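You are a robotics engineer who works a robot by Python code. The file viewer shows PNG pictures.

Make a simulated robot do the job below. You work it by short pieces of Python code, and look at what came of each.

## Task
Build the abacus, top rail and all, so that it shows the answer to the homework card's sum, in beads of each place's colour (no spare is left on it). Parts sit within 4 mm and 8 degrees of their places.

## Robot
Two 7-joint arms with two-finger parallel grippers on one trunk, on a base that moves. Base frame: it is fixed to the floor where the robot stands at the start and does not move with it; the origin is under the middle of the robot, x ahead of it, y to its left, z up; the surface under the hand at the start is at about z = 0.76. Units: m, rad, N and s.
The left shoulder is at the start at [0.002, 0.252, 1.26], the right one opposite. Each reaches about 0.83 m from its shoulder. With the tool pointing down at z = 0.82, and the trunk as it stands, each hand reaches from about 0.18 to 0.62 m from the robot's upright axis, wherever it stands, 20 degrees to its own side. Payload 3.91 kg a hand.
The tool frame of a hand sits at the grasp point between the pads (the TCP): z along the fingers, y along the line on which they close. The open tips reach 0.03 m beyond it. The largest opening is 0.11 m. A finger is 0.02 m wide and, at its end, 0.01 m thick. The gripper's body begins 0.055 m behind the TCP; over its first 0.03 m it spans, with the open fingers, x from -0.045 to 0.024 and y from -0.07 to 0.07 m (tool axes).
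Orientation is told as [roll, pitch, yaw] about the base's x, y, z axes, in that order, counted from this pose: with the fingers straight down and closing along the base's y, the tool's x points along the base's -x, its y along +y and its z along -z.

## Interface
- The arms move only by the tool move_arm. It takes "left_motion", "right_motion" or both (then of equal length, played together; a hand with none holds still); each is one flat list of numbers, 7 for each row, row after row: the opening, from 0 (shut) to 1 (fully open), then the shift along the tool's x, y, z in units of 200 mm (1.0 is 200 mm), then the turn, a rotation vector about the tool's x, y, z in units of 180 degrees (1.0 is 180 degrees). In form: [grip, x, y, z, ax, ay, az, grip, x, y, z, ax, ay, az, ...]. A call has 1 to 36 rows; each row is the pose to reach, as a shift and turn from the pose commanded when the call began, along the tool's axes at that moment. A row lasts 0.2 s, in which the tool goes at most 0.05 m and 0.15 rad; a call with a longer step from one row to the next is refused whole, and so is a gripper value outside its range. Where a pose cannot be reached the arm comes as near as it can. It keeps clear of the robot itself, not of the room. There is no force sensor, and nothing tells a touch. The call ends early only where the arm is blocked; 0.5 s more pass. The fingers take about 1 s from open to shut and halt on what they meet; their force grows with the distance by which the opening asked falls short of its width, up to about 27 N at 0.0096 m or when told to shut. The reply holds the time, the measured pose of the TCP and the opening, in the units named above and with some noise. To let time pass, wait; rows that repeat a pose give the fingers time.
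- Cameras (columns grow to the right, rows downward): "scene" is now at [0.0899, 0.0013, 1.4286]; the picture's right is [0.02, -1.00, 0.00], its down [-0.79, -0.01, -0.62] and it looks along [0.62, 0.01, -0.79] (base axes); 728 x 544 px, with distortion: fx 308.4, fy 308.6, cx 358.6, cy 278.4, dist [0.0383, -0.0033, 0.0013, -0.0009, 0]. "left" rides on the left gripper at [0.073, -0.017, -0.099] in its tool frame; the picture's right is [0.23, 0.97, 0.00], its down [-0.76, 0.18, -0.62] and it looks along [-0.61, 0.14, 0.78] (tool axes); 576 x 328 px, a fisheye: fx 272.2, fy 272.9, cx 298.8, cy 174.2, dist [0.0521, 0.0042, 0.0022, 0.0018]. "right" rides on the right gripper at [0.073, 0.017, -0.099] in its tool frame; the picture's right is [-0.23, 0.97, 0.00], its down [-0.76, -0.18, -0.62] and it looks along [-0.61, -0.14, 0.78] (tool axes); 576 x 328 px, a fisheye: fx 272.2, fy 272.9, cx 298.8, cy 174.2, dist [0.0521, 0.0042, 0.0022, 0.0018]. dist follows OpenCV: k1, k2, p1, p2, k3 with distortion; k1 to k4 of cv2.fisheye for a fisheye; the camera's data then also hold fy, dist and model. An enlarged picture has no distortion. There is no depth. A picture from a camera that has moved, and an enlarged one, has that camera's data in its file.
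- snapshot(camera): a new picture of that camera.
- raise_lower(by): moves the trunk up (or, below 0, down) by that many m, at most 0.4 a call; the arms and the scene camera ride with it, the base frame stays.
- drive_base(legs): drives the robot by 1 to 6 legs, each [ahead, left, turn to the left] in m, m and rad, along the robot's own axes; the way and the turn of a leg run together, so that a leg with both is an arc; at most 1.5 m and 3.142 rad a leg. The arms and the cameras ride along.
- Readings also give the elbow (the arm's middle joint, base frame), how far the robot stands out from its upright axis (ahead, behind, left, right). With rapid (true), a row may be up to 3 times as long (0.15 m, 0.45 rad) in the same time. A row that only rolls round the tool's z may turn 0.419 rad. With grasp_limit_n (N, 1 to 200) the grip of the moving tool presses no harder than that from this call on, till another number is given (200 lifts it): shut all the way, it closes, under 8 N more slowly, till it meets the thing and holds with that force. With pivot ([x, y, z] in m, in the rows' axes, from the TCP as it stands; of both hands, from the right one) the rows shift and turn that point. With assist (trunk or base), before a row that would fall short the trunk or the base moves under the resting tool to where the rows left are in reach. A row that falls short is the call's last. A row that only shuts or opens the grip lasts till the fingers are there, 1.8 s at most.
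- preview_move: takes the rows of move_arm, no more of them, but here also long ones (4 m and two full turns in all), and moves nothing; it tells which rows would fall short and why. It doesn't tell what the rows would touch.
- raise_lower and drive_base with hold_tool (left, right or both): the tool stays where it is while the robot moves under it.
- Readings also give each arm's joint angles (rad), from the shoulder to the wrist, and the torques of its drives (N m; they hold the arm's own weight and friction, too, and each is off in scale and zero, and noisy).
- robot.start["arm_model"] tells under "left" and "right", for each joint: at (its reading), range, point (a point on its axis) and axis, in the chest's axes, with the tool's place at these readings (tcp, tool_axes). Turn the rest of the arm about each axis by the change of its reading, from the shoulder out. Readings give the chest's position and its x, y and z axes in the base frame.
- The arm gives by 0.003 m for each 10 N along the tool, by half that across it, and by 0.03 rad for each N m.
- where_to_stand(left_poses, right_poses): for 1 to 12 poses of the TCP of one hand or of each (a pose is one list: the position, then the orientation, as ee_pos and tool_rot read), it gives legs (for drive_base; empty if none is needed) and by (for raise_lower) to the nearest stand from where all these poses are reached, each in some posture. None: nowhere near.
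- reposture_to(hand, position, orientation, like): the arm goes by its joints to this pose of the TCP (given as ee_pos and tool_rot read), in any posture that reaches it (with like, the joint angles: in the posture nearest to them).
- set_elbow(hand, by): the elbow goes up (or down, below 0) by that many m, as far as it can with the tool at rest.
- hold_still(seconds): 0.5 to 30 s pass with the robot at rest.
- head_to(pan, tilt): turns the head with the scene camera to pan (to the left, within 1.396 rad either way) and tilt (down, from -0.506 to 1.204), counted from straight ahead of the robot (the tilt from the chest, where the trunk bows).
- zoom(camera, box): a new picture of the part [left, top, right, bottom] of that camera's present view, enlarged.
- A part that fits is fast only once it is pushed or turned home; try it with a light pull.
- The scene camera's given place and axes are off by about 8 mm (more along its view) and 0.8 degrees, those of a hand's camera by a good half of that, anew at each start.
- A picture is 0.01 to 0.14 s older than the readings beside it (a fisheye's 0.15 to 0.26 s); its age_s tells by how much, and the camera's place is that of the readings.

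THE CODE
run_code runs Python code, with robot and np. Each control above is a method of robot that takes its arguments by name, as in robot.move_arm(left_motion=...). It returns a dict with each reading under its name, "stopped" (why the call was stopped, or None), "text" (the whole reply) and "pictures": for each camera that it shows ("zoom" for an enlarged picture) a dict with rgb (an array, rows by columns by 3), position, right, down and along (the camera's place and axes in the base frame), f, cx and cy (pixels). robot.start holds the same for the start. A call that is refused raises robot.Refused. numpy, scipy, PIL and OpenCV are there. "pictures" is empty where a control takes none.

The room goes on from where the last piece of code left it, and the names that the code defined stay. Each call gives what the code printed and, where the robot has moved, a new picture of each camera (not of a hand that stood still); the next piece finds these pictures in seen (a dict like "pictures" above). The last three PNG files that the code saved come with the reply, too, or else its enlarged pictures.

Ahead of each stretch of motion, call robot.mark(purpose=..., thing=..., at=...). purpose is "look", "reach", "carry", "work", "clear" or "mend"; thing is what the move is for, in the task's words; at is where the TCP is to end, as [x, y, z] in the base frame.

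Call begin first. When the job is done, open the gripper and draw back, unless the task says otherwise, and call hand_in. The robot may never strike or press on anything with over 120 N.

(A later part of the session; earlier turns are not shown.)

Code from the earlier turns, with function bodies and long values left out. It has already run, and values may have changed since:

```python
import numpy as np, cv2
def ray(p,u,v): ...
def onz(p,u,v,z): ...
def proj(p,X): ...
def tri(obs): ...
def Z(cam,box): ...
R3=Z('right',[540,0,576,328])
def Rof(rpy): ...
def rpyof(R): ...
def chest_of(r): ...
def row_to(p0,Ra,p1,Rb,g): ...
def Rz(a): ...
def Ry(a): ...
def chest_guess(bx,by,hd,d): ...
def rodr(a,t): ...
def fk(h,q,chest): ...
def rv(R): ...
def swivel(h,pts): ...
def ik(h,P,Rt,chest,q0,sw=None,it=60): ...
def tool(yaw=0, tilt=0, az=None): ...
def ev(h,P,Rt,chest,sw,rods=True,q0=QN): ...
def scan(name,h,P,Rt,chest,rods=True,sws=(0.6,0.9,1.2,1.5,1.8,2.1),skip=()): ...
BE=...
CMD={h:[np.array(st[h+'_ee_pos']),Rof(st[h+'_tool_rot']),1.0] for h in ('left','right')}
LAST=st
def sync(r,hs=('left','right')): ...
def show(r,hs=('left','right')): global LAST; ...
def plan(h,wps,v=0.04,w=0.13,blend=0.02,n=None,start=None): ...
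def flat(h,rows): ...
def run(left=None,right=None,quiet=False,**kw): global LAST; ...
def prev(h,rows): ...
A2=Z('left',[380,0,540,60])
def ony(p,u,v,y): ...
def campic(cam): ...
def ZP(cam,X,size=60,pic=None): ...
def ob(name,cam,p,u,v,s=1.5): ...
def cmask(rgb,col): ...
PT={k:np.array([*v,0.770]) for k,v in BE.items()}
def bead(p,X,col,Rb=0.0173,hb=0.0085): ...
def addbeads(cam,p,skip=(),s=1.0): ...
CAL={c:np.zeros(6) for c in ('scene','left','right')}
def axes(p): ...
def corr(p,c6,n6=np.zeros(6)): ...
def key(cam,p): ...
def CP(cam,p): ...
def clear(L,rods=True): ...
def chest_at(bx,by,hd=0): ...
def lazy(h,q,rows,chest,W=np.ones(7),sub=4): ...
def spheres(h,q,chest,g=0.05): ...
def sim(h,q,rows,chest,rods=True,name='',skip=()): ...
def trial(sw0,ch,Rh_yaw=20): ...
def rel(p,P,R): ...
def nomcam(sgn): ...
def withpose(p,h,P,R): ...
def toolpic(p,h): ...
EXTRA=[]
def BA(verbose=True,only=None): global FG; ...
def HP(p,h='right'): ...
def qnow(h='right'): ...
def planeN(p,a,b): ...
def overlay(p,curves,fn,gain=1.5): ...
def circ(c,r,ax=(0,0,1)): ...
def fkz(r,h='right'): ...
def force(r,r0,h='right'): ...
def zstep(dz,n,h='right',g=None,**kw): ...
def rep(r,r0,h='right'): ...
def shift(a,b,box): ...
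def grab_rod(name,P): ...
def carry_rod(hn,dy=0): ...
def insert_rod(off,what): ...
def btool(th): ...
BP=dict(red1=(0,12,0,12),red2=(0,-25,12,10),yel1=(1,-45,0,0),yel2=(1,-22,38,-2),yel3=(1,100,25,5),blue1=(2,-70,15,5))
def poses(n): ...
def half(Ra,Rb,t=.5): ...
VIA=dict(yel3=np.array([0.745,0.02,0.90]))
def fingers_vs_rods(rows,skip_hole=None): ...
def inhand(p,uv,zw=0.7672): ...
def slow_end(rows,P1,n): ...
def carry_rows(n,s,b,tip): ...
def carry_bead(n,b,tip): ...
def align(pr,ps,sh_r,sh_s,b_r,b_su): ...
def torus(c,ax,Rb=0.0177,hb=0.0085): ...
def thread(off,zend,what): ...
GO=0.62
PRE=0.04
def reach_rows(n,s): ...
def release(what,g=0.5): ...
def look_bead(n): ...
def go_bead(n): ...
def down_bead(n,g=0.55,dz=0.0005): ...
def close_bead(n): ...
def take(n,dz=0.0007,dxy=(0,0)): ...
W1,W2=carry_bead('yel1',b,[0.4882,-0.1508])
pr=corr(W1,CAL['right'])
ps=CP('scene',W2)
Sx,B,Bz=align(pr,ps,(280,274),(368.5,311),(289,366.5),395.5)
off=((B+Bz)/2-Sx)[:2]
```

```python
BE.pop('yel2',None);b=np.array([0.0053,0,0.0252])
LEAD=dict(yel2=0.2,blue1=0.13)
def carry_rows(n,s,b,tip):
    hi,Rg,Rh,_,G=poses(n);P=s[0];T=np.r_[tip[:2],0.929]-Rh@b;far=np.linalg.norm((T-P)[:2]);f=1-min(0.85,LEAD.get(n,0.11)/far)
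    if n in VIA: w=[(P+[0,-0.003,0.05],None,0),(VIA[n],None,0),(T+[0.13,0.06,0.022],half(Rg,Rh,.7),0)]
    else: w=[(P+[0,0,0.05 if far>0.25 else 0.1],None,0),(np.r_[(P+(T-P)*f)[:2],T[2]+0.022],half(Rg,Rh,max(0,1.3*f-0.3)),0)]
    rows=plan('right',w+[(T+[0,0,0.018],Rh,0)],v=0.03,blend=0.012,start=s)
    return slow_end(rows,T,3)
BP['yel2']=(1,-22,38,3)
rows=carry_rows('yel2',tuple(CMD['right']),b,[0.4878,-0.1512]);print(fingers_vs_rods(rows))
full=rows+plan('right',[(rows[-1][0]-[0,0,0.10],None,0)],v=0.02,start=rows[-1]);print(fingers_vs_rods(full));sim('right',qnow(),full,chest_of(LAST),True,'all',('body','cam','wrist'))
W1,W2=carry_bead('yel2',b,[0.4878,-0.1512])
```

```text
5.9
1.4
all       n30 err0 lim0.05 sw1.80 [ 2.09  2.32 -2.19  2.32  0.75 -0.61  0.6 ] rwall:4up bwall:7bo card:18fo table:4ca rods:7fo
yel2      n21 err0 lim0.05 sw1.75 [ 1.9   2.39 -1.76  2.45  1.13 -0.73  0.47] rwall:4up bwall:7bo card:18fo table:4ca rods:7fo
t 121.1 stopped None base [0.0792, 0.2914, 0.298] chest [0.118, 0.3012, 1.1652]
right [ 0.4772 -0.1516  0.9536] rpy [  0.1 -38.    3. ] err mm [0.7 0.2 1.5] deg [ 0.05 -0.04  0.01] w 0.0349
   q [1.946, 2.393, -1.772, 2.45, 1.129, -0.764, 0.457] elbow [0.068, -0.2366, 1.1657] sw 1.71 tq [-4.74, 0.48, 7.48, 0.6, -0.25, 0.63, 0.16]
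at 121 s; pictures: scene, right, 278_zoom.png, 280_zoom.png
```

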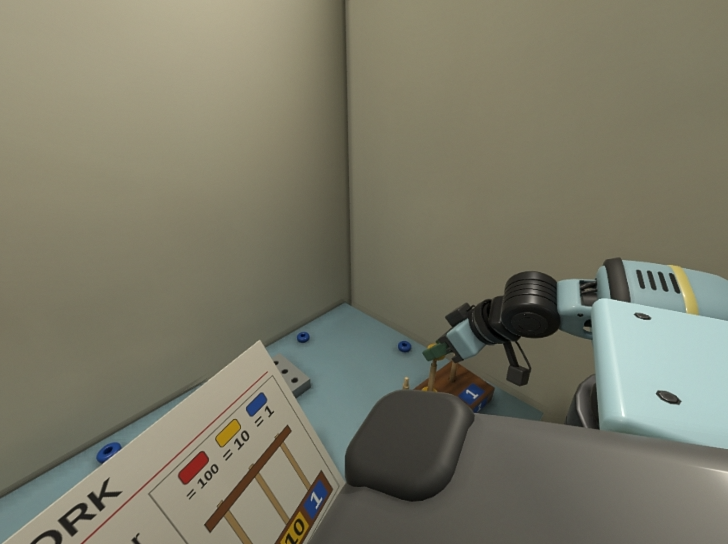

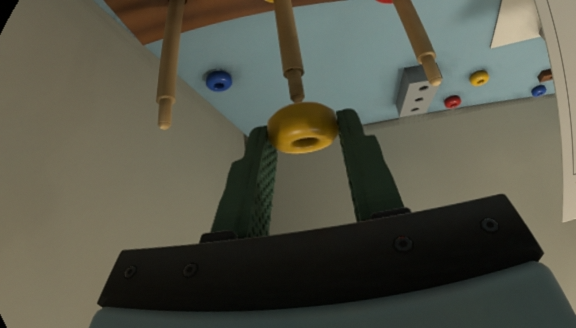

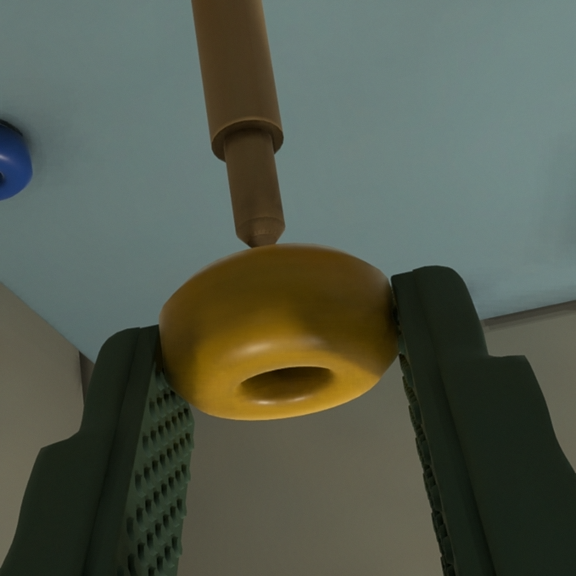

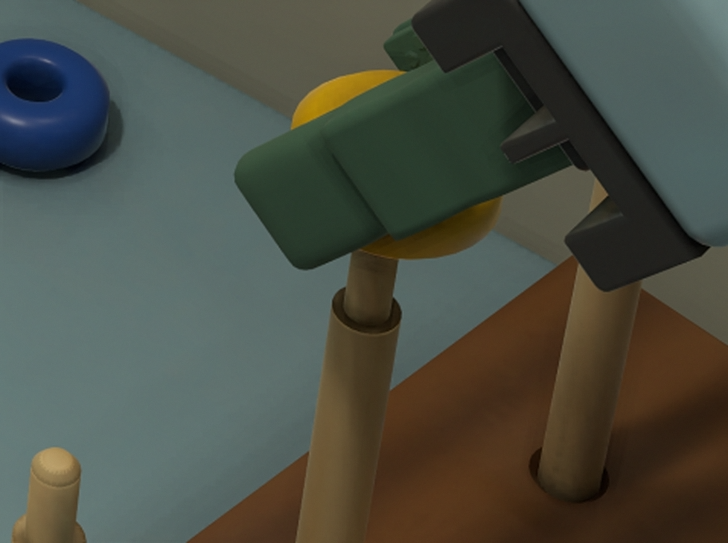

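```python
pr=corr(W1,CAL['right']);ps=CP('scene',W2)
S=tri([(pr,247.5,140),(ps,366.5,308.5)]);B=tri([(pr,281.5,332.5),(ps,396.5,164)]);print(S,B,(B[0]-S[0])*1000, CMD['right'][0]+CMD['right'][1]@b)
overlay(pr,torus(B[0],[0,0,1])+[(circ(S[0],.006),(0,255,255))],'o1.png');overlay(ps,torus(B[0],[0,0,1])+[(circ(S[0],.006),(0,255,255))],'o2.png')
```

```text
(array([ 0.4879, -0.1517,  0.8946]), [0.0003, 0.0003]) (array([ 0.4861, -0.151 ,  0.9296]), [0.0004, 0.0004]) [-1.8002  0.7175 35.0452] [ 0.4878 -0.1512  0.929 ]
at 121 s; pictures: o1.png, o2.png
```

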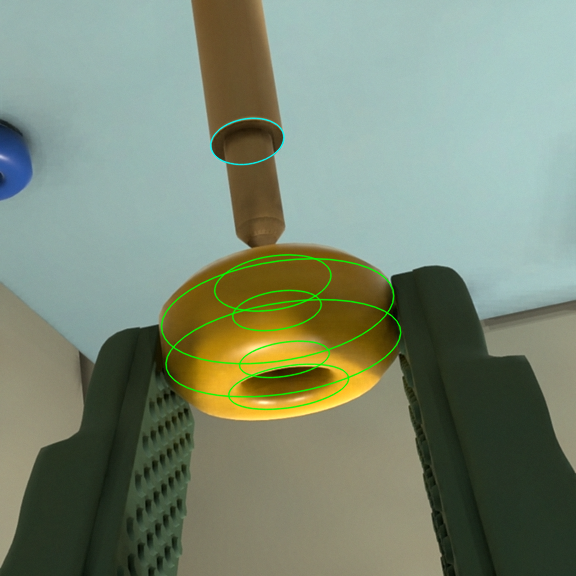

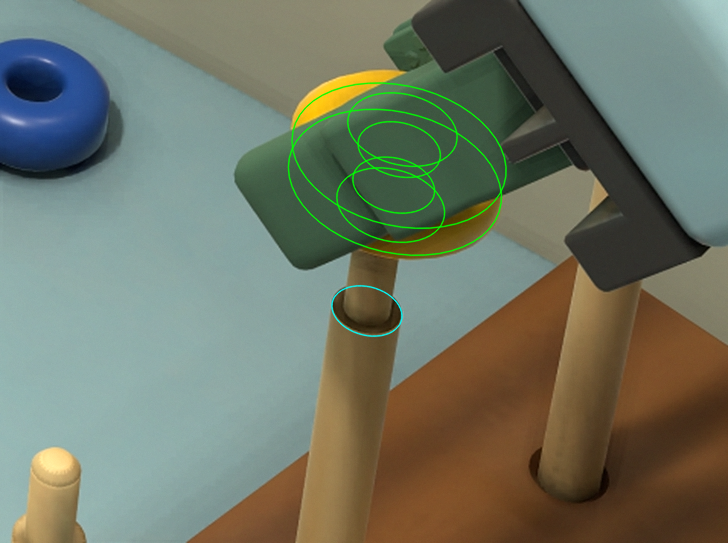

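```python
r=thread([-0.0017,0.0006],0.833,'second yellow bead down the 10s rod');X1=HP(Z('right',[235,40,375,200]))
```

```text
cmd z 0.8561 read [ 0.4769 -0.1525  0.8564] fk d [  0.8  -0.9 -97.1] F [ 2.7  3.4 -0.8] rot [ 0.05 -0.16 -0.16] w 0.0349 None
at 124 s; pictures: scene, right, 283_zoom.png
```

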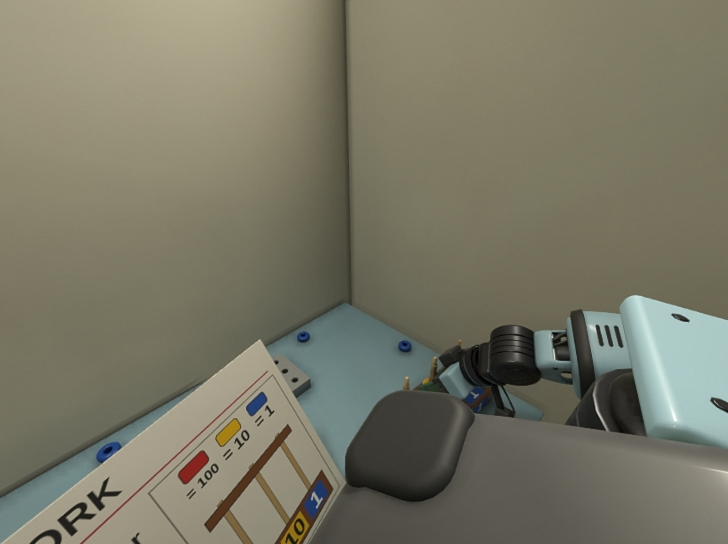

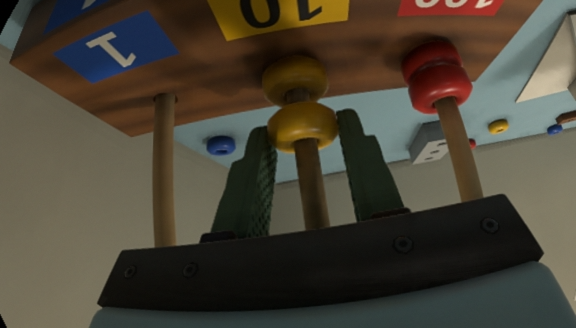

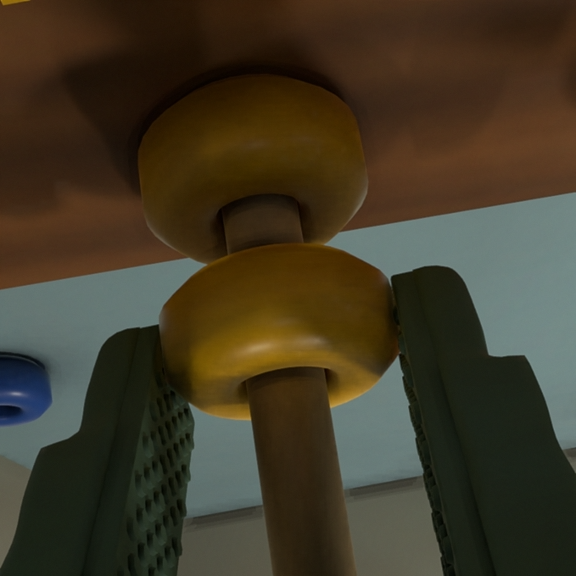

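```python
def reach_rows(n,s):
    hi,Rg,Rh,b,G=poses(n);P=s[0];zt=0.972;E=G+[0,0,PRE]
    if n in VIA: w=[(np.r_[P[:2],zt],None,0.5),([0.64,-0.09,zt],half(s[1],Rg,0.55),GO),(VIA[n],Rg,GO),(G+[0,-0.02,PRE+0.02],Rg,GO)]
    else:
        far=np.linalg.norm((G-P)[:2]);f=min(0.8,0.13/far)
        w=[(np.r_[P[:2],zt],None,0.5),(np.r_[(P+(G-P)*f)[:2],zt],half(s[1],Rg,min(1,1.3*f)),GO),(G+[0,0,PRE+0.03] if far>0.25 else np.r_[G[:2],0.90],Rg,GO)]
    return plan('right',w+[(E,Rg,GO)],v=0.032,blend=0.015,start=s)
VIA['yel3']=np.array([0.765,0.03,0.89])
for az in (100,112,124):
    for th in (25,29):
        BP['yel3']=(1,az,th,5);rows=reach_rows('yel3',(CMD['right'][0],CMD['right'][1],0.5));G=poses('yel3')[4]
        rows+=[(G,rows[-1][1],GO)];sim('right',qnow(),rows,chest_of(LAST),True,f'{az} {th}',('body','cam','wrist'));print('   ',fingers_vs_rods(rows))
```

```text
100 25    n24 err0 lim0.06 sw1.70 [ 1.69  0.74 -1.62  0.98  1.97 -1.1  -1.38] rwall:4up bwall:9bo card:4fo table:6ca rods:7up
    1.4
100 29    n24 err0 lim0.07 sw1.73 [ 1.69  0.74 -1.64  0.95  2.09 -1.08 -1.46] rwall:4up bwall:8bo card:5fo table:5ca rods:6up
    1.4
112 25    n26 err0 lim0.07 sw1.70 [ 1.7   0.66 -1.62  0.84  2.01 -1.22 -1.63] rwall:4up bwall:8bo card:4fo table:6ca rods:7up
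    1.4
112 29    n26 err0 lim0.07 sw1.73 [ 1.69  0.65 -1.64  0.77  2.12 -1.24 -1.72] rwall:4up bwall:8bo card:4fo table:5ca rods:7up
    1.4
124 25    n28 err0 lim0.07 sw1.70 [ 1.7   0.57 -1.63  0.66  2.03 -1.35 -1.89] rwall:4up bwall:7fo card:3fo table:6ca rods:8up
    1.4
124 29    n28 err0 lim0.07 sw1.73 [ 1.7   0.52 -1.65  0.53  2.13 -1.4  -1.99] rwall:4up bwall:7fo card:3fo table:5ca rods:8up
    1.4
at 124 s; pictures: none, as the robot has not moved
```

```python
BP['yel3']=(1,95,28,3)
release('second yellow bead on the 10s rod');X2=Z('right',[235,40,375,200])
U1=go_bead('yel3');U3=ZP('scene',[0.68,0.08,1.0],170)
```

```text
open 0.0549
yel3      n23 err0 lim0.07 sw1.71 [ 1.76  0.82 -1.64  1.11  2.02 -1.07 -1.26] rwall:4up bwall:9bo card:5fo table:10ca rods:9up
body-rods 1.4
t 130.3 stopped None base [0.0792, 0.2914, 0.298] chest [0.1187, 0.3016, 1.1621]
right [0.7563 0.15   0.8318] rpy [  0.1 -28.1  94.9] err mm [-0.   0.6  0.4] deg [ 0.07  0.11 -0.01] w 0.0699
   q [1.759, 0.822, -1.639, 1.105, 2.018, -1.073, -1.262] elbow [0.5035, -0.0767, 1.0888] sw 1.70 tq [20.21, 2.69, 8.21, -0.02, 0.41, 0.15, 0.17]
seen (np.float64(334.51354079788837), np.float64(311.3437266560609), 1.0359934207027035)
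bead world [0.7538 0.1588 0.7671] rel plan mm [-1.8  1.3  0. ] in tool [0.0217 0.0017 0.0613] want [0.0042 0.     0.0253]
at 130 s; pictures: scene, right, 286_zoom.png, 290_zoom.png, 292_zoom.png
```

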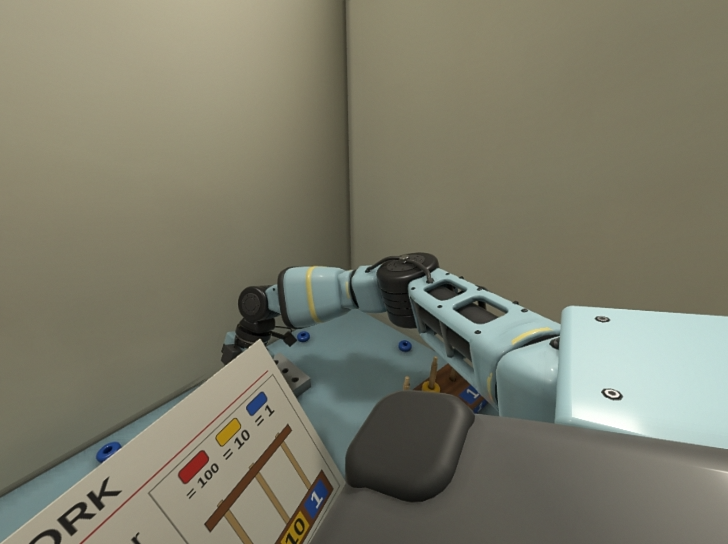

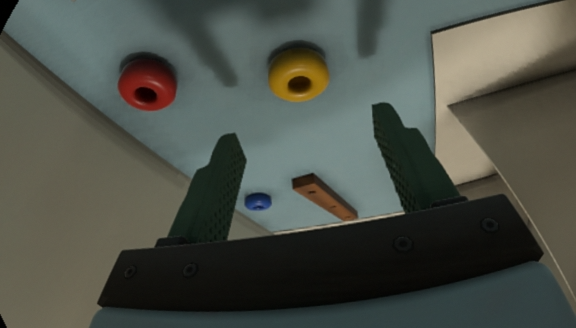

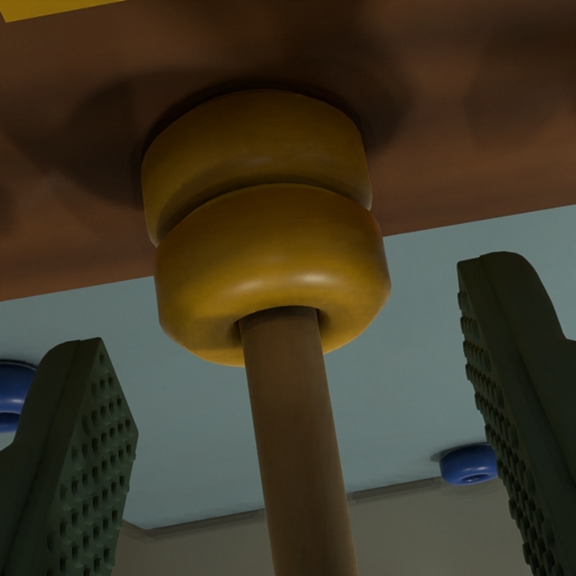

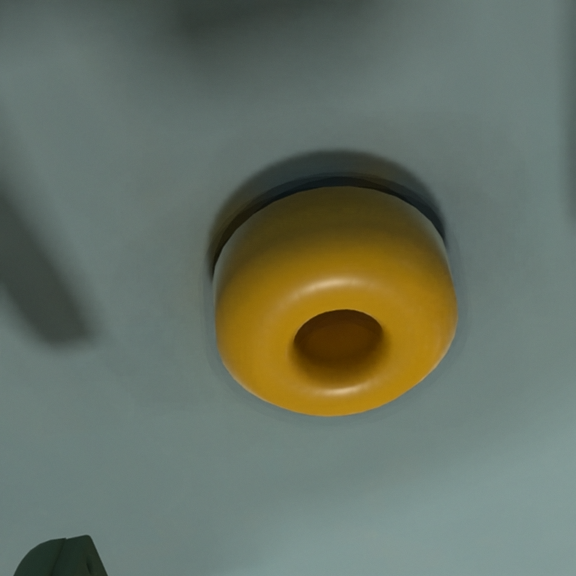

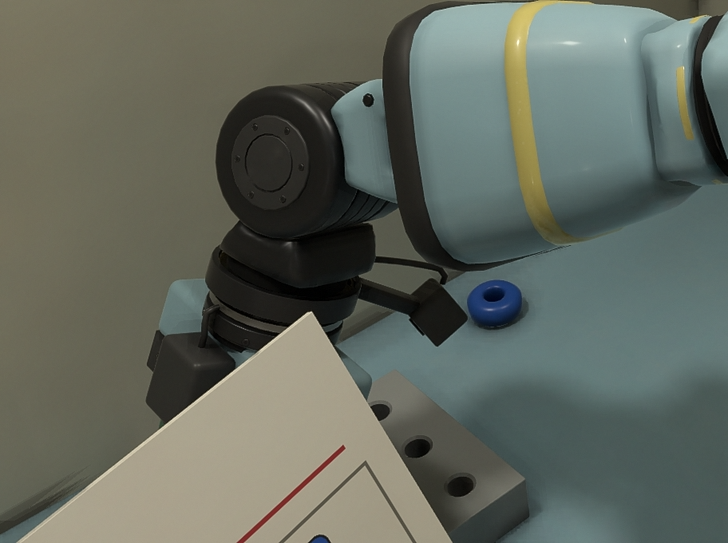

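```python
RL1=HP(Z('right',[240,155,370,235]))
PT['yel3']=PT['yel3']+[-0.0014,0.0007,0]
V1,b=take('yel3',0.0005)
```

```text
t 132.1 stopped None base [0.0792, 0.2914, 0.298] chest [0.1187, 0.3016, 1.1621]
right [0.7546 0.1498 0.7918] rpy [  0.2 -28.1  95.1] err mm [-0.3 -0.3 -0.1] deg [0.06 0.16 0.13] w 0.0689
   q [1.677, 0.778, -1.616, 1.025, 2.019, -1.038, -1.325] elbow [0.5063, -0.0674, 1.0685] sw 1.71 tq [19.84, 2.46, 8.18, -0.13, 0.38, 0.2, 0.18]
before closing [ 0.0047 -0.0002  0.0255] want [0.0042 0.     0.0253]
w 0.0348 None
seen (np.float64(279.3735624150215), np.float64(308.87804930639084), 1.0586814080478584)
in hand [ 0.0037 -0.0003  0.0261]
at 135 s; pictures: scene, right, 294_zoom.png, 296_zoom.png, 298_zoom.png
```

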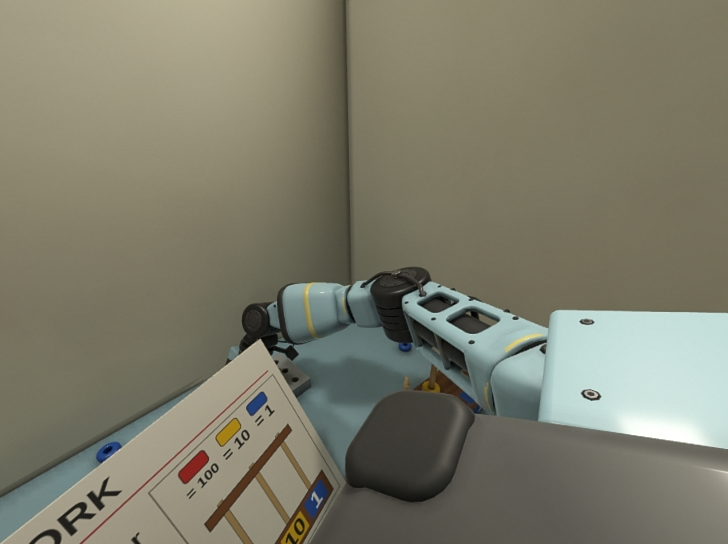

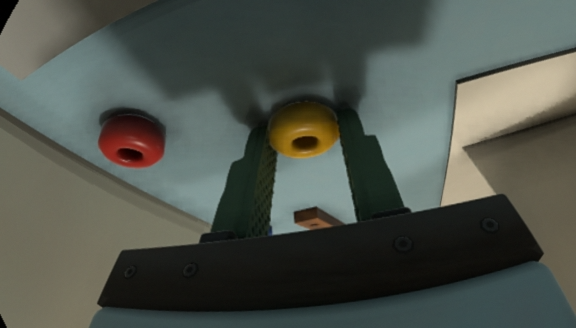

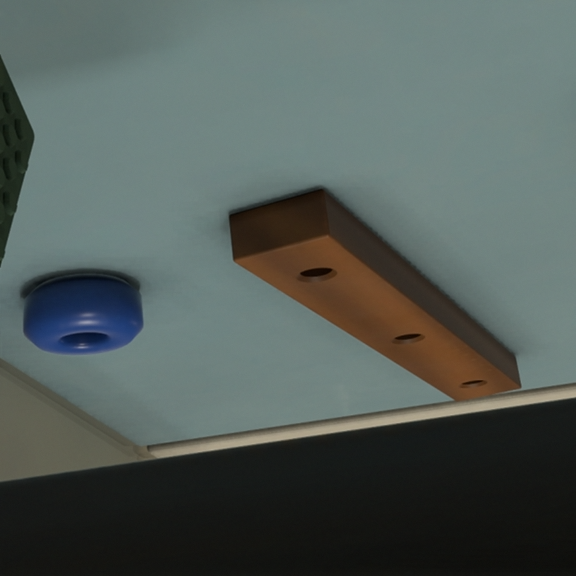

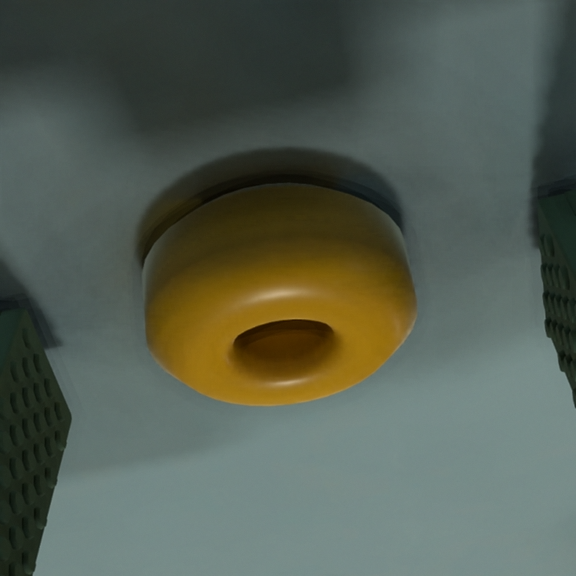

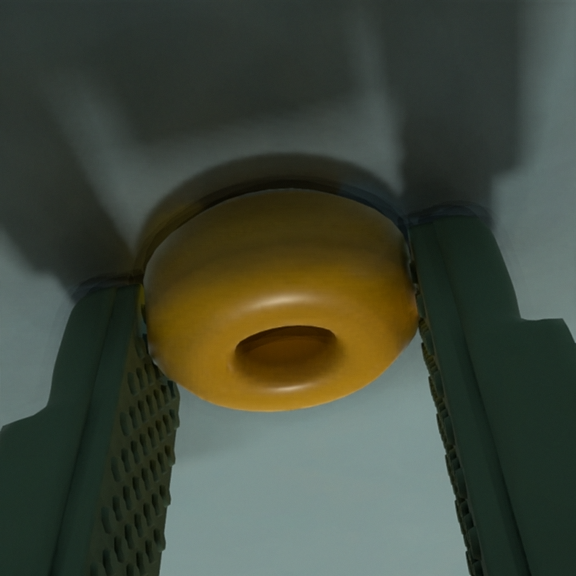

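```python
BE.pop('yel3',None)
def carry_rows(n,s,b,tip):
    hi,Rg,Rh,_,G=poses(n);P=s[0];T=np.r_[tip[:2],0.929]-Rh@b;far=np.linalg.norm((T-P)[:2]);f=1-min(0.85,LEAD.get(n,0.11)/far)
    if n in VIA: w=[(P+[0,-0.003,0.05],None,0),(VIA[n],None,0),([0.66,-0.08,0.972],half(Rg,Rh,.45),0)]
    else: w=[(P+[0,0,0.05 if far>0.25 else 0.1],None,0),(np.r_[(P+(T-P)*f)[:2],T[2]+0.022],half(Rg,Rh,max(0,1.3*f-0.3)),0)]
    rows=plan('right',w+[(T+[0,0,0.018],Rh,0)],v=0.03,blend=0.012,start=s)
    return slow_end(rows,T,3)
rows=carry_rows('yel3',tuple(CMD['right']),b,[0.4888,-0.1515]);print(fingers_vs_rods(rows))
W1,W2=carry_bead('yel3',b,[0.4888,-0.1515])
```

```text
8.1
yel3      n24 err0 lim0.11 sw1.71 [ 1.9   2.29 -1.65  2.4   1.3  -0.96  0.44] rwall:4up bwall:9bo card:5fo table:6ca rods:7up
t 140.5 stopped None base [0.0792, 0.2914, 0.298] chest [0.1188, 0.3016, 1.1617]
right [ 0.4796 -0.1527  0.9544] rpy [  0.1 -27.8   3.2] err mm [-0.2 -1.   0.7] deg [0.09 0.22 0.26] w 0.0348
   q [1.913, 2.29, -1.651, 2.398, 1.309, -0.969, 0.422] elbow [0.1004, -0.2496, 1.1724] sw 1.70 tq [-3.49, 0.81, 7.72, -0.02, -0.22, 0.52, 0.17]
at 141 s; pictures: scene, right, 302_zoom.png, 304_zoom.png
```

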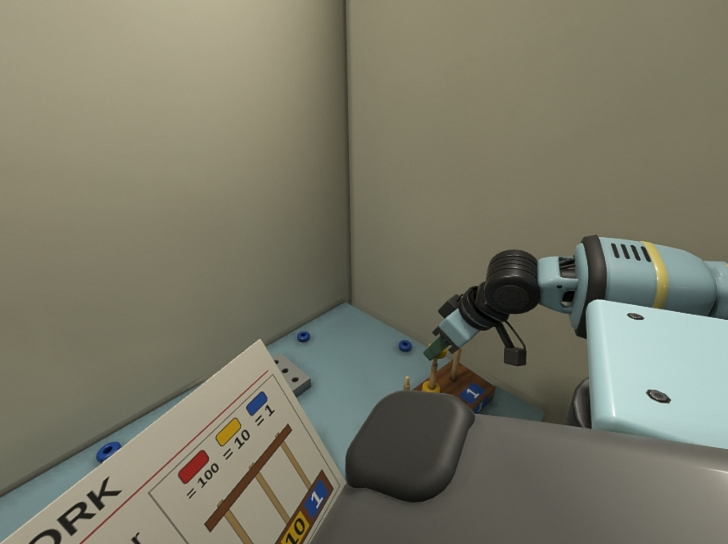

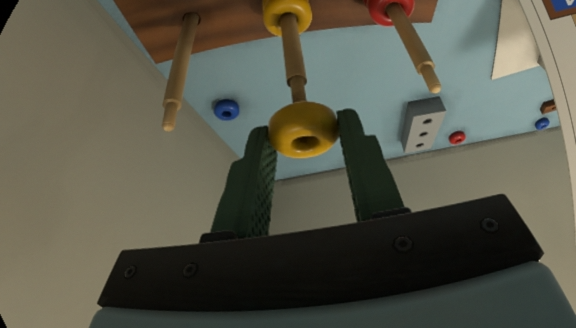

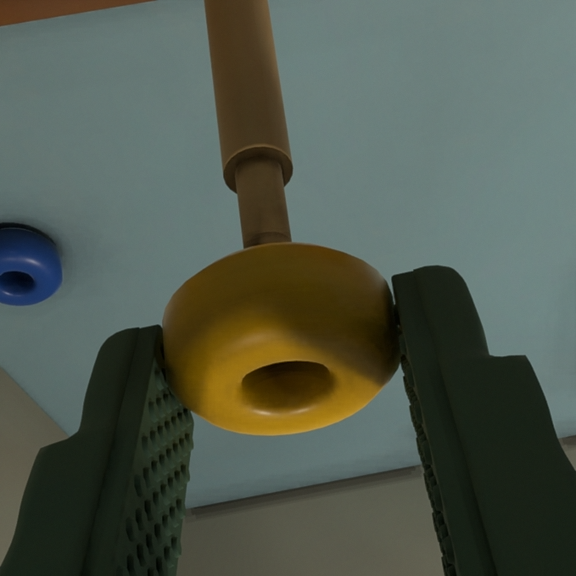

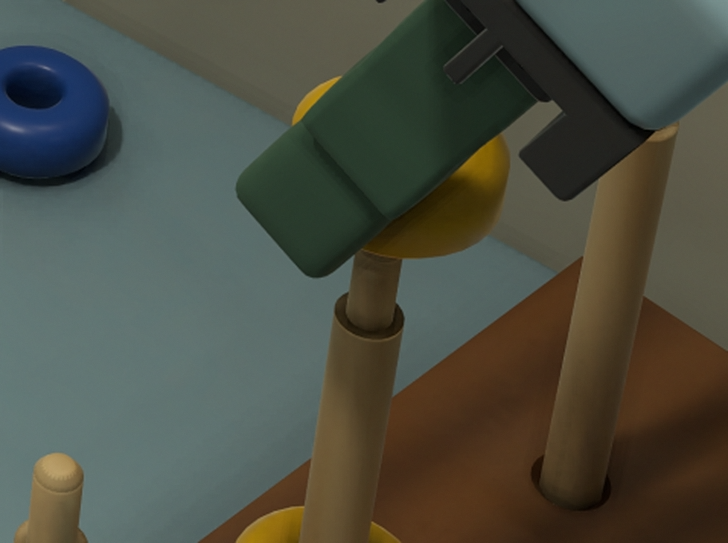

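```python
pr=corr(W1,CAL['right']);ps=CP('scene',W2)
S=tri([(pr,258.5,169),(ps,369.5,314)]);B=tri([(pr,282.5,339),(ps,401,164)]);off=(B[0]-S[0])[:2];print(S,B,(B[0]-S[0])*1000)
if np.abs(off).max()<0.0025:
    r=thread(off,0.848,'third yellow bead down the 10s rod');X1=HP(Z('right',[235,40,375,200]))
```

```text
(array([ 0.4875, -0.1512,  0.8949]), [0.0003, 0.0003]) (array([ 0.4859, -0.1509,  0.9304]), [0.0005, 0.0005]) [-1.6014  0.2126 35.5119]
cmd z 0.8727 read [ 0.4811 -0.1518  0.8725] fk d [  1.4  -0.8 -81.6] F [-0.4  1.7  2.4] rot [-0.05 -0.02  0.07] w 0.0348 None
at 143 s; pictures: scene, right, 307_zoom.png
```

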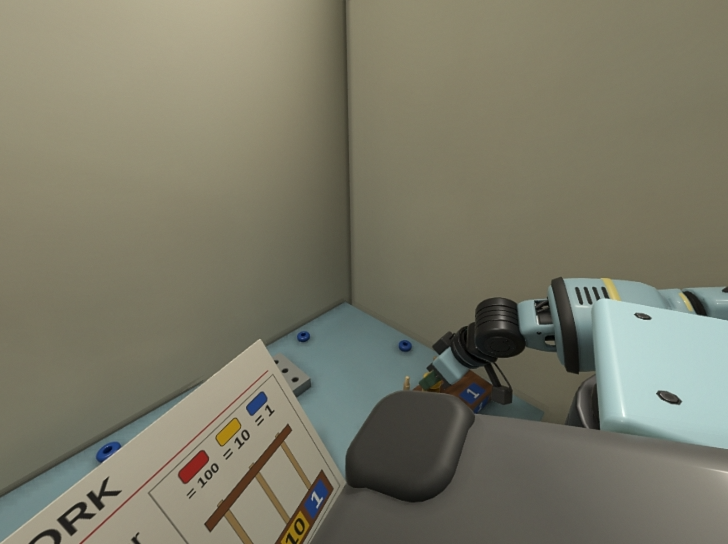

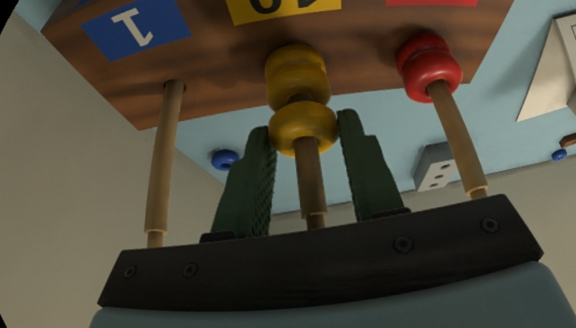

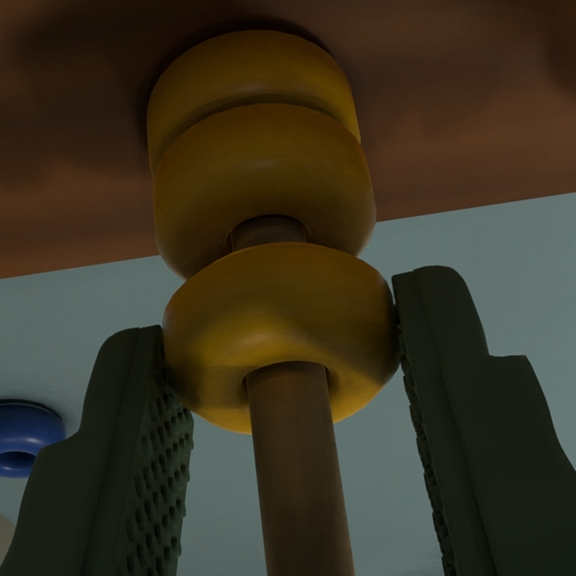

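```python
release('third yellow bead on the 10s rod');X2=Z('right',[235,40,375,200])
U1=go_bead('blue1');U3=ZP('scene',PT['h1']+[0.03,0,0.14],170)
```

```text
open 0.055
blue1     n19 err0 lim0.12 sw1.89 [ 1.71  1.52 -1.69  1.42  1.33 -1.14  1.53] rwall:4up bwall:23bo card:21bo table:11bo rods:6fo
body-rods 2.2
t 148.1 stopped None base [0.0792, 0.2914, 0.298] chest [0.1187, 0.3016, 1.1619]
right [ 0.6494 -0.2589  0.8306] rpy [ -0.1 -14.7 -69.9] err mm [ 0.6  0.3 -1.2] deg [0.24 0.15 0.08] w 0.0685
   q [1.641, 1.515, -1.611, 1.417, 1.333, -1.138, 1.525] elbow [0.3506, -0.2387, 1.1345] sw 1.88 tq [8.5, 6.6, 8.5, -0.65, -0.35, 0.1, 0.21]
seen (np.float64(320.4646923732469), np.float64(294.7093589644223), 1.0159683969338718)
bead world [ 0.6498 -0.2615  0.7671] rel plan mm [-0.4  1.5  0. ] in tool [0.0143 0.0001 0.0632] want [0.0025 0.     0.0249]
at 148 s; pictures: scene, right, 310_zoom.png, 314_zoom.png, 316_zoom.png
```

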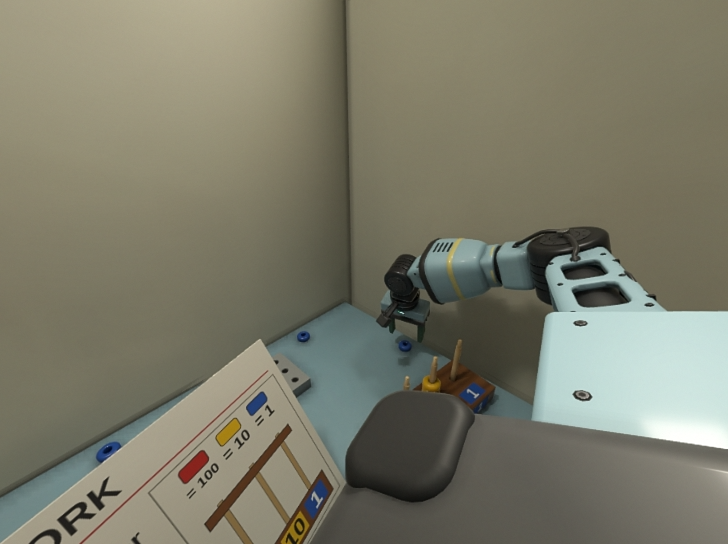

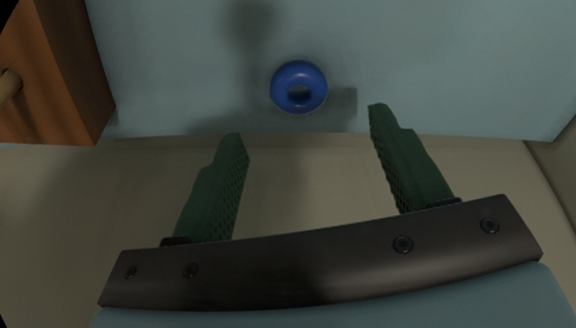

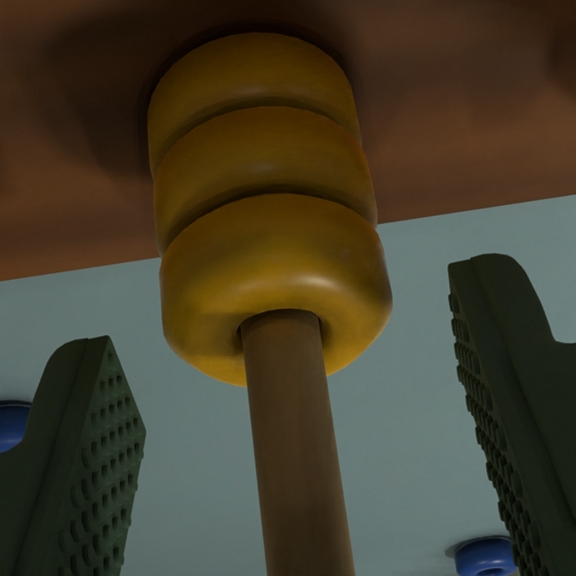

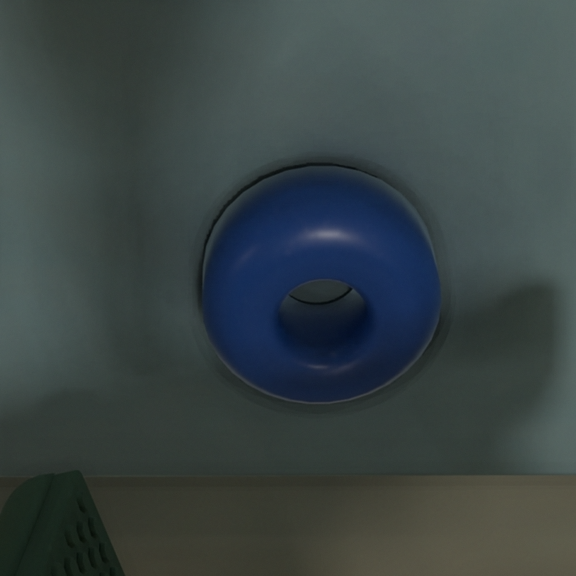

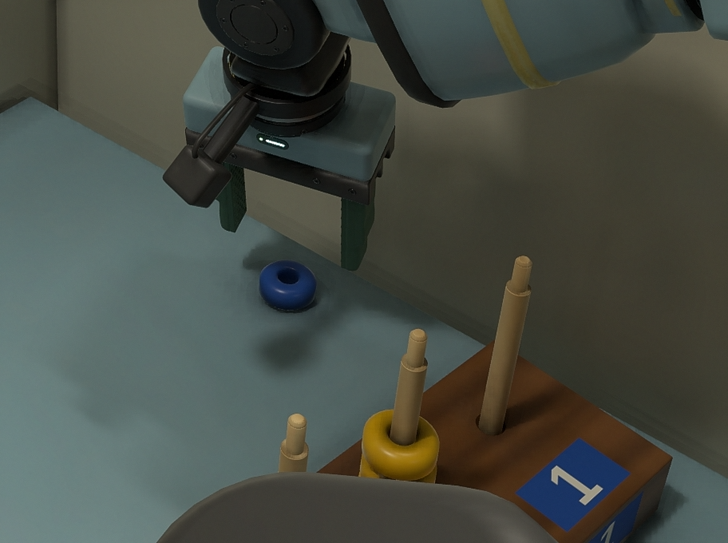

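```python
V1,b=take('blue1',0.0008,(0,0.0004))
if b is not None and abs(b[0]-0.0025)<0.004 and LAST['right_grip_width']>0.032:
    BE.pop('blue1',None)
    rows=carry_rows('blue1',tuple(CMD['right']),b,[0.4855,-0.2308]);print(fingers_vs_rods(rows))
    if fingers_vs_rods(rows)>2: W1,W2=carry_bead('blue1',b,[0.4855,-0.2308])
```

```text
t 149.8 stopped None base [0.0792, 0.2914, 0.298] chest [0.1186, 0.3016, 1.1624]
right [ 0.6491 -0.2582  0.7923] rpy [ -0.1 -14.8 -69.9] err mm [ 0.3  0.6 -0.3] deg [0.13 0.11 0.08] w 0.0685
   q [1.693, 1.459, -1.787, 1.356, 1.356, -1.019, 1.55] elbow [0.3616, -0.2314, 1.1292] sw 1.99 tq [8.68, 5.86, 8.3, -0.86, -0.3, 0.05, 0.22]
before closing [ 0.0019 -0.0014  0.0258] want [0.0025 0.     0.0249]
w 0.035 None
seen (np.float64(281.5349720903828), np.float64(322.45916486085434), 1.0257909117082846)
in hand [ 0.0017 -0.0005  0.0259]
7.5
blue1     n22 err0 lim0.35 sw1.61 [ 2.    2.22 -1.62  2.09  1.53 -1.26  0.09] rwall:4up bwall:23bo card:24ca table:8bo rods:4fo
t 157.4 stopped None base [0.0792, 0.2914, 0.298] chest [0.1176, 0.3007, 1.1634]
right [ 0.4818 -0.2311  0.9542] rpy [  0.1 -14.9   4.6] err mm [ 1.4 -0.3 -0.2] deg [ 0.1   0.11 -0.33] w 0.0349
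   q [1.972, 2.211, -1.611, 2.086, 1.534, -1.243, 0.093] elbow [0.1256, -0.2612, 1.1591] sw 1.63 tq [-2.87, 0.45, 9.26, 0.02, -0.07, 0.29, 0.2]
at 157 s; pictures: scene, right, 321_zoom.png, 324_zoom.png, 326_zoom.png
```

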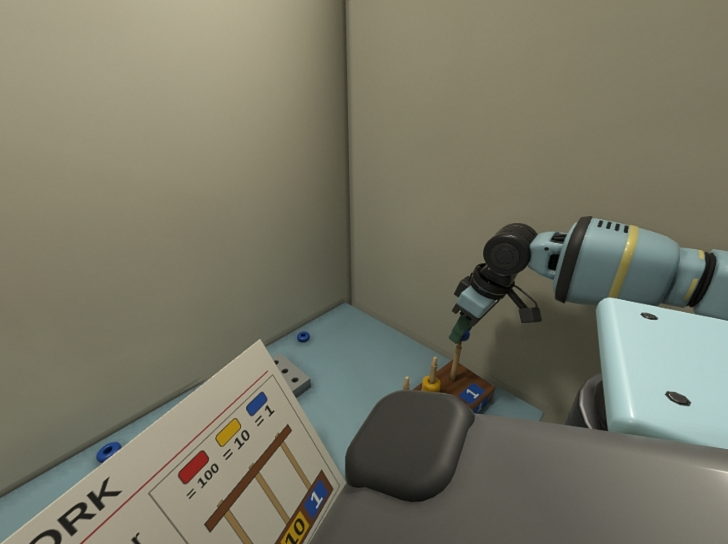

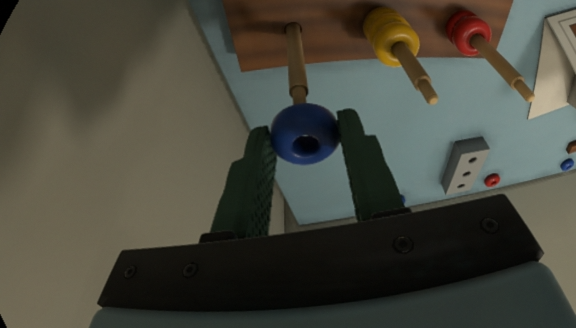

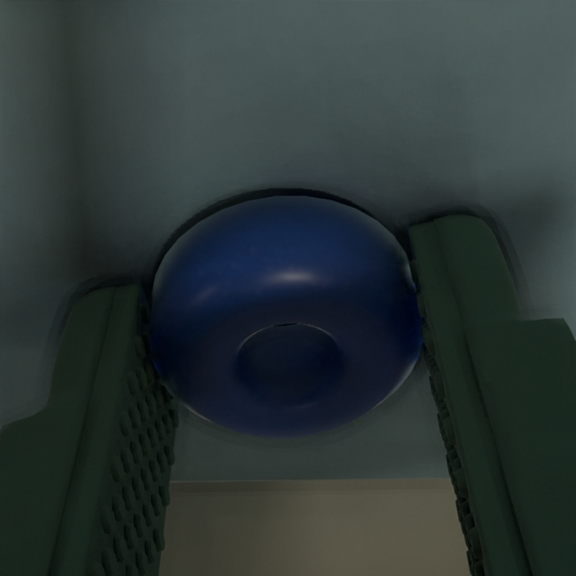

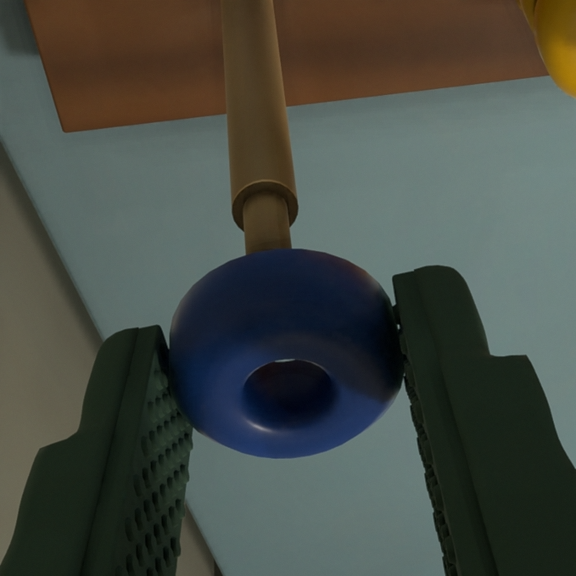

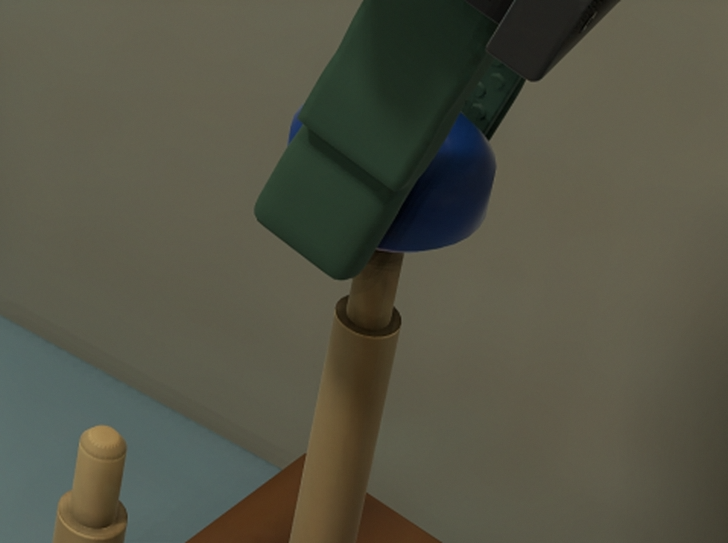

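```python
pr=corr(W1,CAL['right']);ps=CP('scene',W2)
S=tri([(pr,265,206),(ps,368.5,315)]);B=tri([(pr,286,353),(ps,393,165)]);off=(B[0]-S[0])[:2];print(S,B,(B[0]-S[0])*1000)
# the other two rods' tips, for the rail
T1=HP(Z('right',[400,65,455,115]));T0=HP(Z('right',[495,65,550,115]))
if np.abs(off).max()<0.0028:
    r=thread(off*0.8,0.846,'blue bead down the 1s rod');X1=HP(Z('right',[235,40,375,200]))
```

```text
(array([ 0.4832, -0.2313,  0.8941]), [0.0008, 0.0008]) (array([ 0.4839, -0.2303,  0.9302]), [0.0007, 0.0007]) [ 0.6907  1.0686 36.0788]
cmd z 0.8714 read [ 0.4793 -0.231   0.8715] fk d [ -1.6  -0.9 -83.3] F [-0.   0.6 -0.3] rot [ 0.09  0.23 -0.33] w 0.0349 None
at 160 s; pictures: scene, right, 328_zoom.png, 329_zoom.png, 331_zoom.png
```

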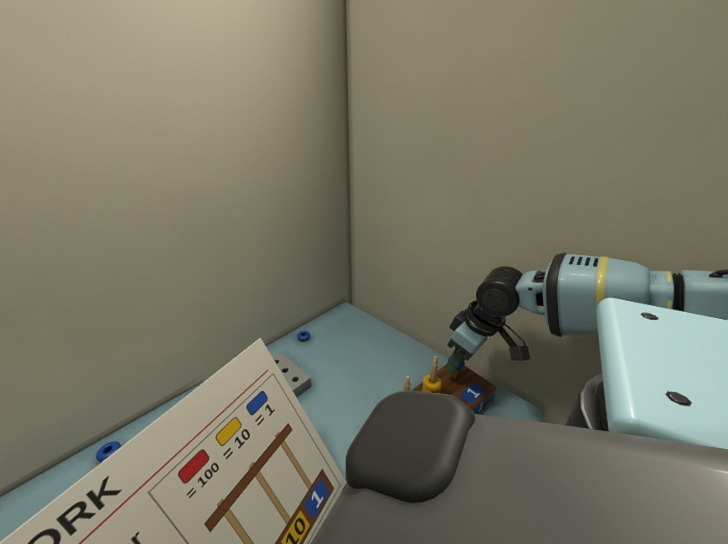

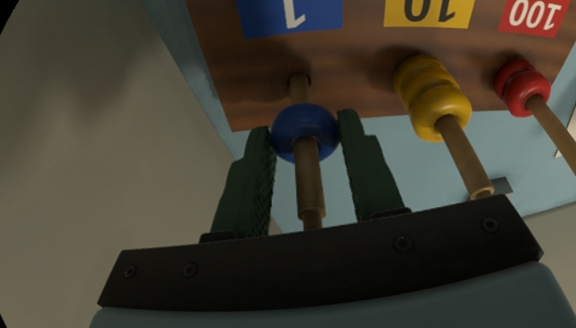

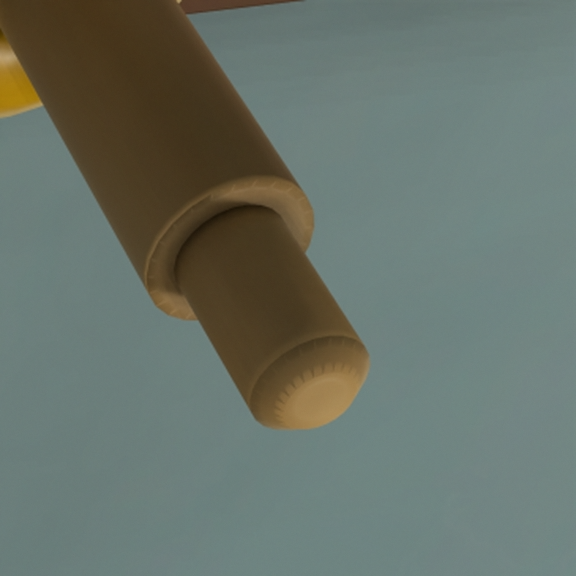

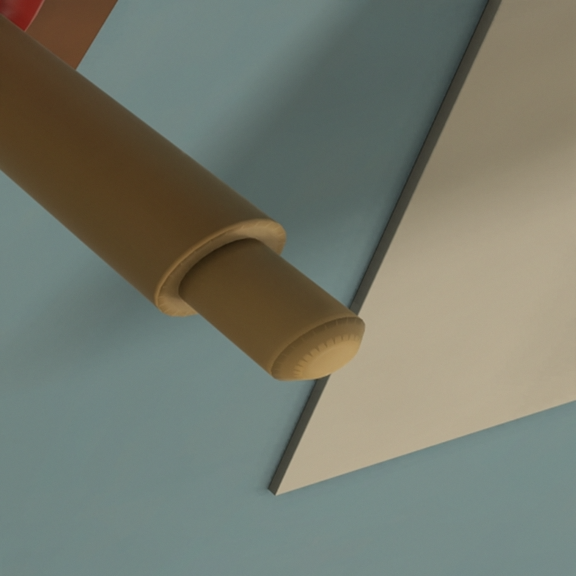

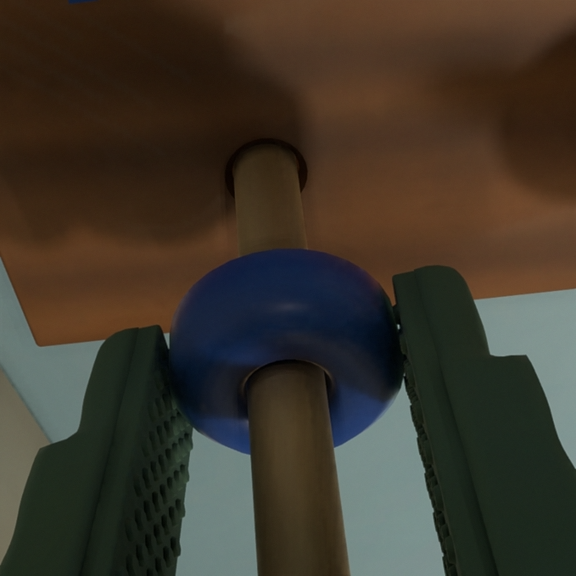

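```python
for n,a,c in (('a0',(318,273),(195.5,382)),('a1',(408.5,339),(261,267)),('a2',(473.5,383.5),(344,123))):
    ob(n,'right',RL1,*a,1.5);ob(n,'left',A2,*c,1);PT[n]=onz(A2,*c,0.774)
for n,a,c in (('k0',(233,260),(191,415)),('k1',(329,233.5),(165,410)),('k2',(521.5,387),(355,65))):
    ob(n,'right',RL1,*a,1.5);ob(n,'left',A2,*c,1.5);PT[n]=onz(A2,*c,0.774)
ob('a0','right',R3,510,248,1)
BE.update(red2=0,yel1=0,yel2=0,yel3=0,blue1=0)   # kept only as table-height marks for the fit
EXTRA[:]=[lambda X,c:(X['r1'][2]-X['r2'][2])/0.0002,lambda X,c:(np.array([X[k][2] for k in ('a1','a2','k0','k1','k2')])-X['a0'][2])/0.0002]
BA(only=('a0','a1','a2','k0','k1','k2'))
pc=CP('right',RL1);print('bottom corners',onz(pc,229,215,0.7586),onz(pc,323,187,0.7586),'top',onz(pc,233,260,PT['k0'][2]),onz(pc,329,233.5,PT['k0'][2]))
d=PT['a2']-PT['a0'];print(np.linalg.norm(d),np.degrees(np.arctan2(d[1],d[0])),np.linalg.norm(PT['k0']-PT['k1']),np.linalg.norm(PT['k2']-PT['k1']))
print('tips',onz(corr(T1,CAL['right']),310,381,0.9115),onz(corr(T0,CAL['right']),318,348,0.9115))
```

```text
rms 0.29 worst [('yel1', 'right', array([1.6, 0.3])), ('h2', 'scene', array([-1.1, -0.4])), ('k0', 'left', array([0.6, 1. ]))] FG [0.0097 0.0008 0.0299]
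scene [-0.   7.3 -5.4  2.1 -3.9  5.3] sd [1.7 1.7 1.5 2.1 2.1 1.6]
left [ 0.8  1.8 -0.3 -2.7  0.4  0.4] sd [1.8 1.5 1.4 2.7 2.6 1.9]
right [-2.8 -0.2  1.8 -1.4 -5.  -2.6] sd [0.3 0.5 0.8 1.7 1.5 1.2]
a0 [0.7611 0.3465 0.7728] [0.9 1.2 1.1]
a1 [0.7357 0.423  0.7728] [1.  1.4 1.2]
a2 [0.7102 0.4992 0.7728] [1.1 1.6 1.2]
k0 [0.7822 0.3277 0.7727] [1.  1.4 1.1]
k1 [0.7561 0.3185 0.7728] [0.9 1.4 1.1]
k2 [0.6895 0.5178 0.7728] [1.2 1.7 1.2]
pose noise rms [0.43 0.45 0.39 0.45 0.42 0.37]
bottom corners [0.7824 0.3301 0.7586] [0.7559 0.3205 0.7586] top [0.7823 0.3274 0.7727] [0.756  0.3182 0.7727]
0.16091487847459277 108.41640063821939 0.027666558066831173 0.21010985015131578
tips [ 0.4856 -0.1531  0.9115] [ 0.4893 -0.0747  0.9115]
at 160 s; pictures: none, as the robot has not moved
```

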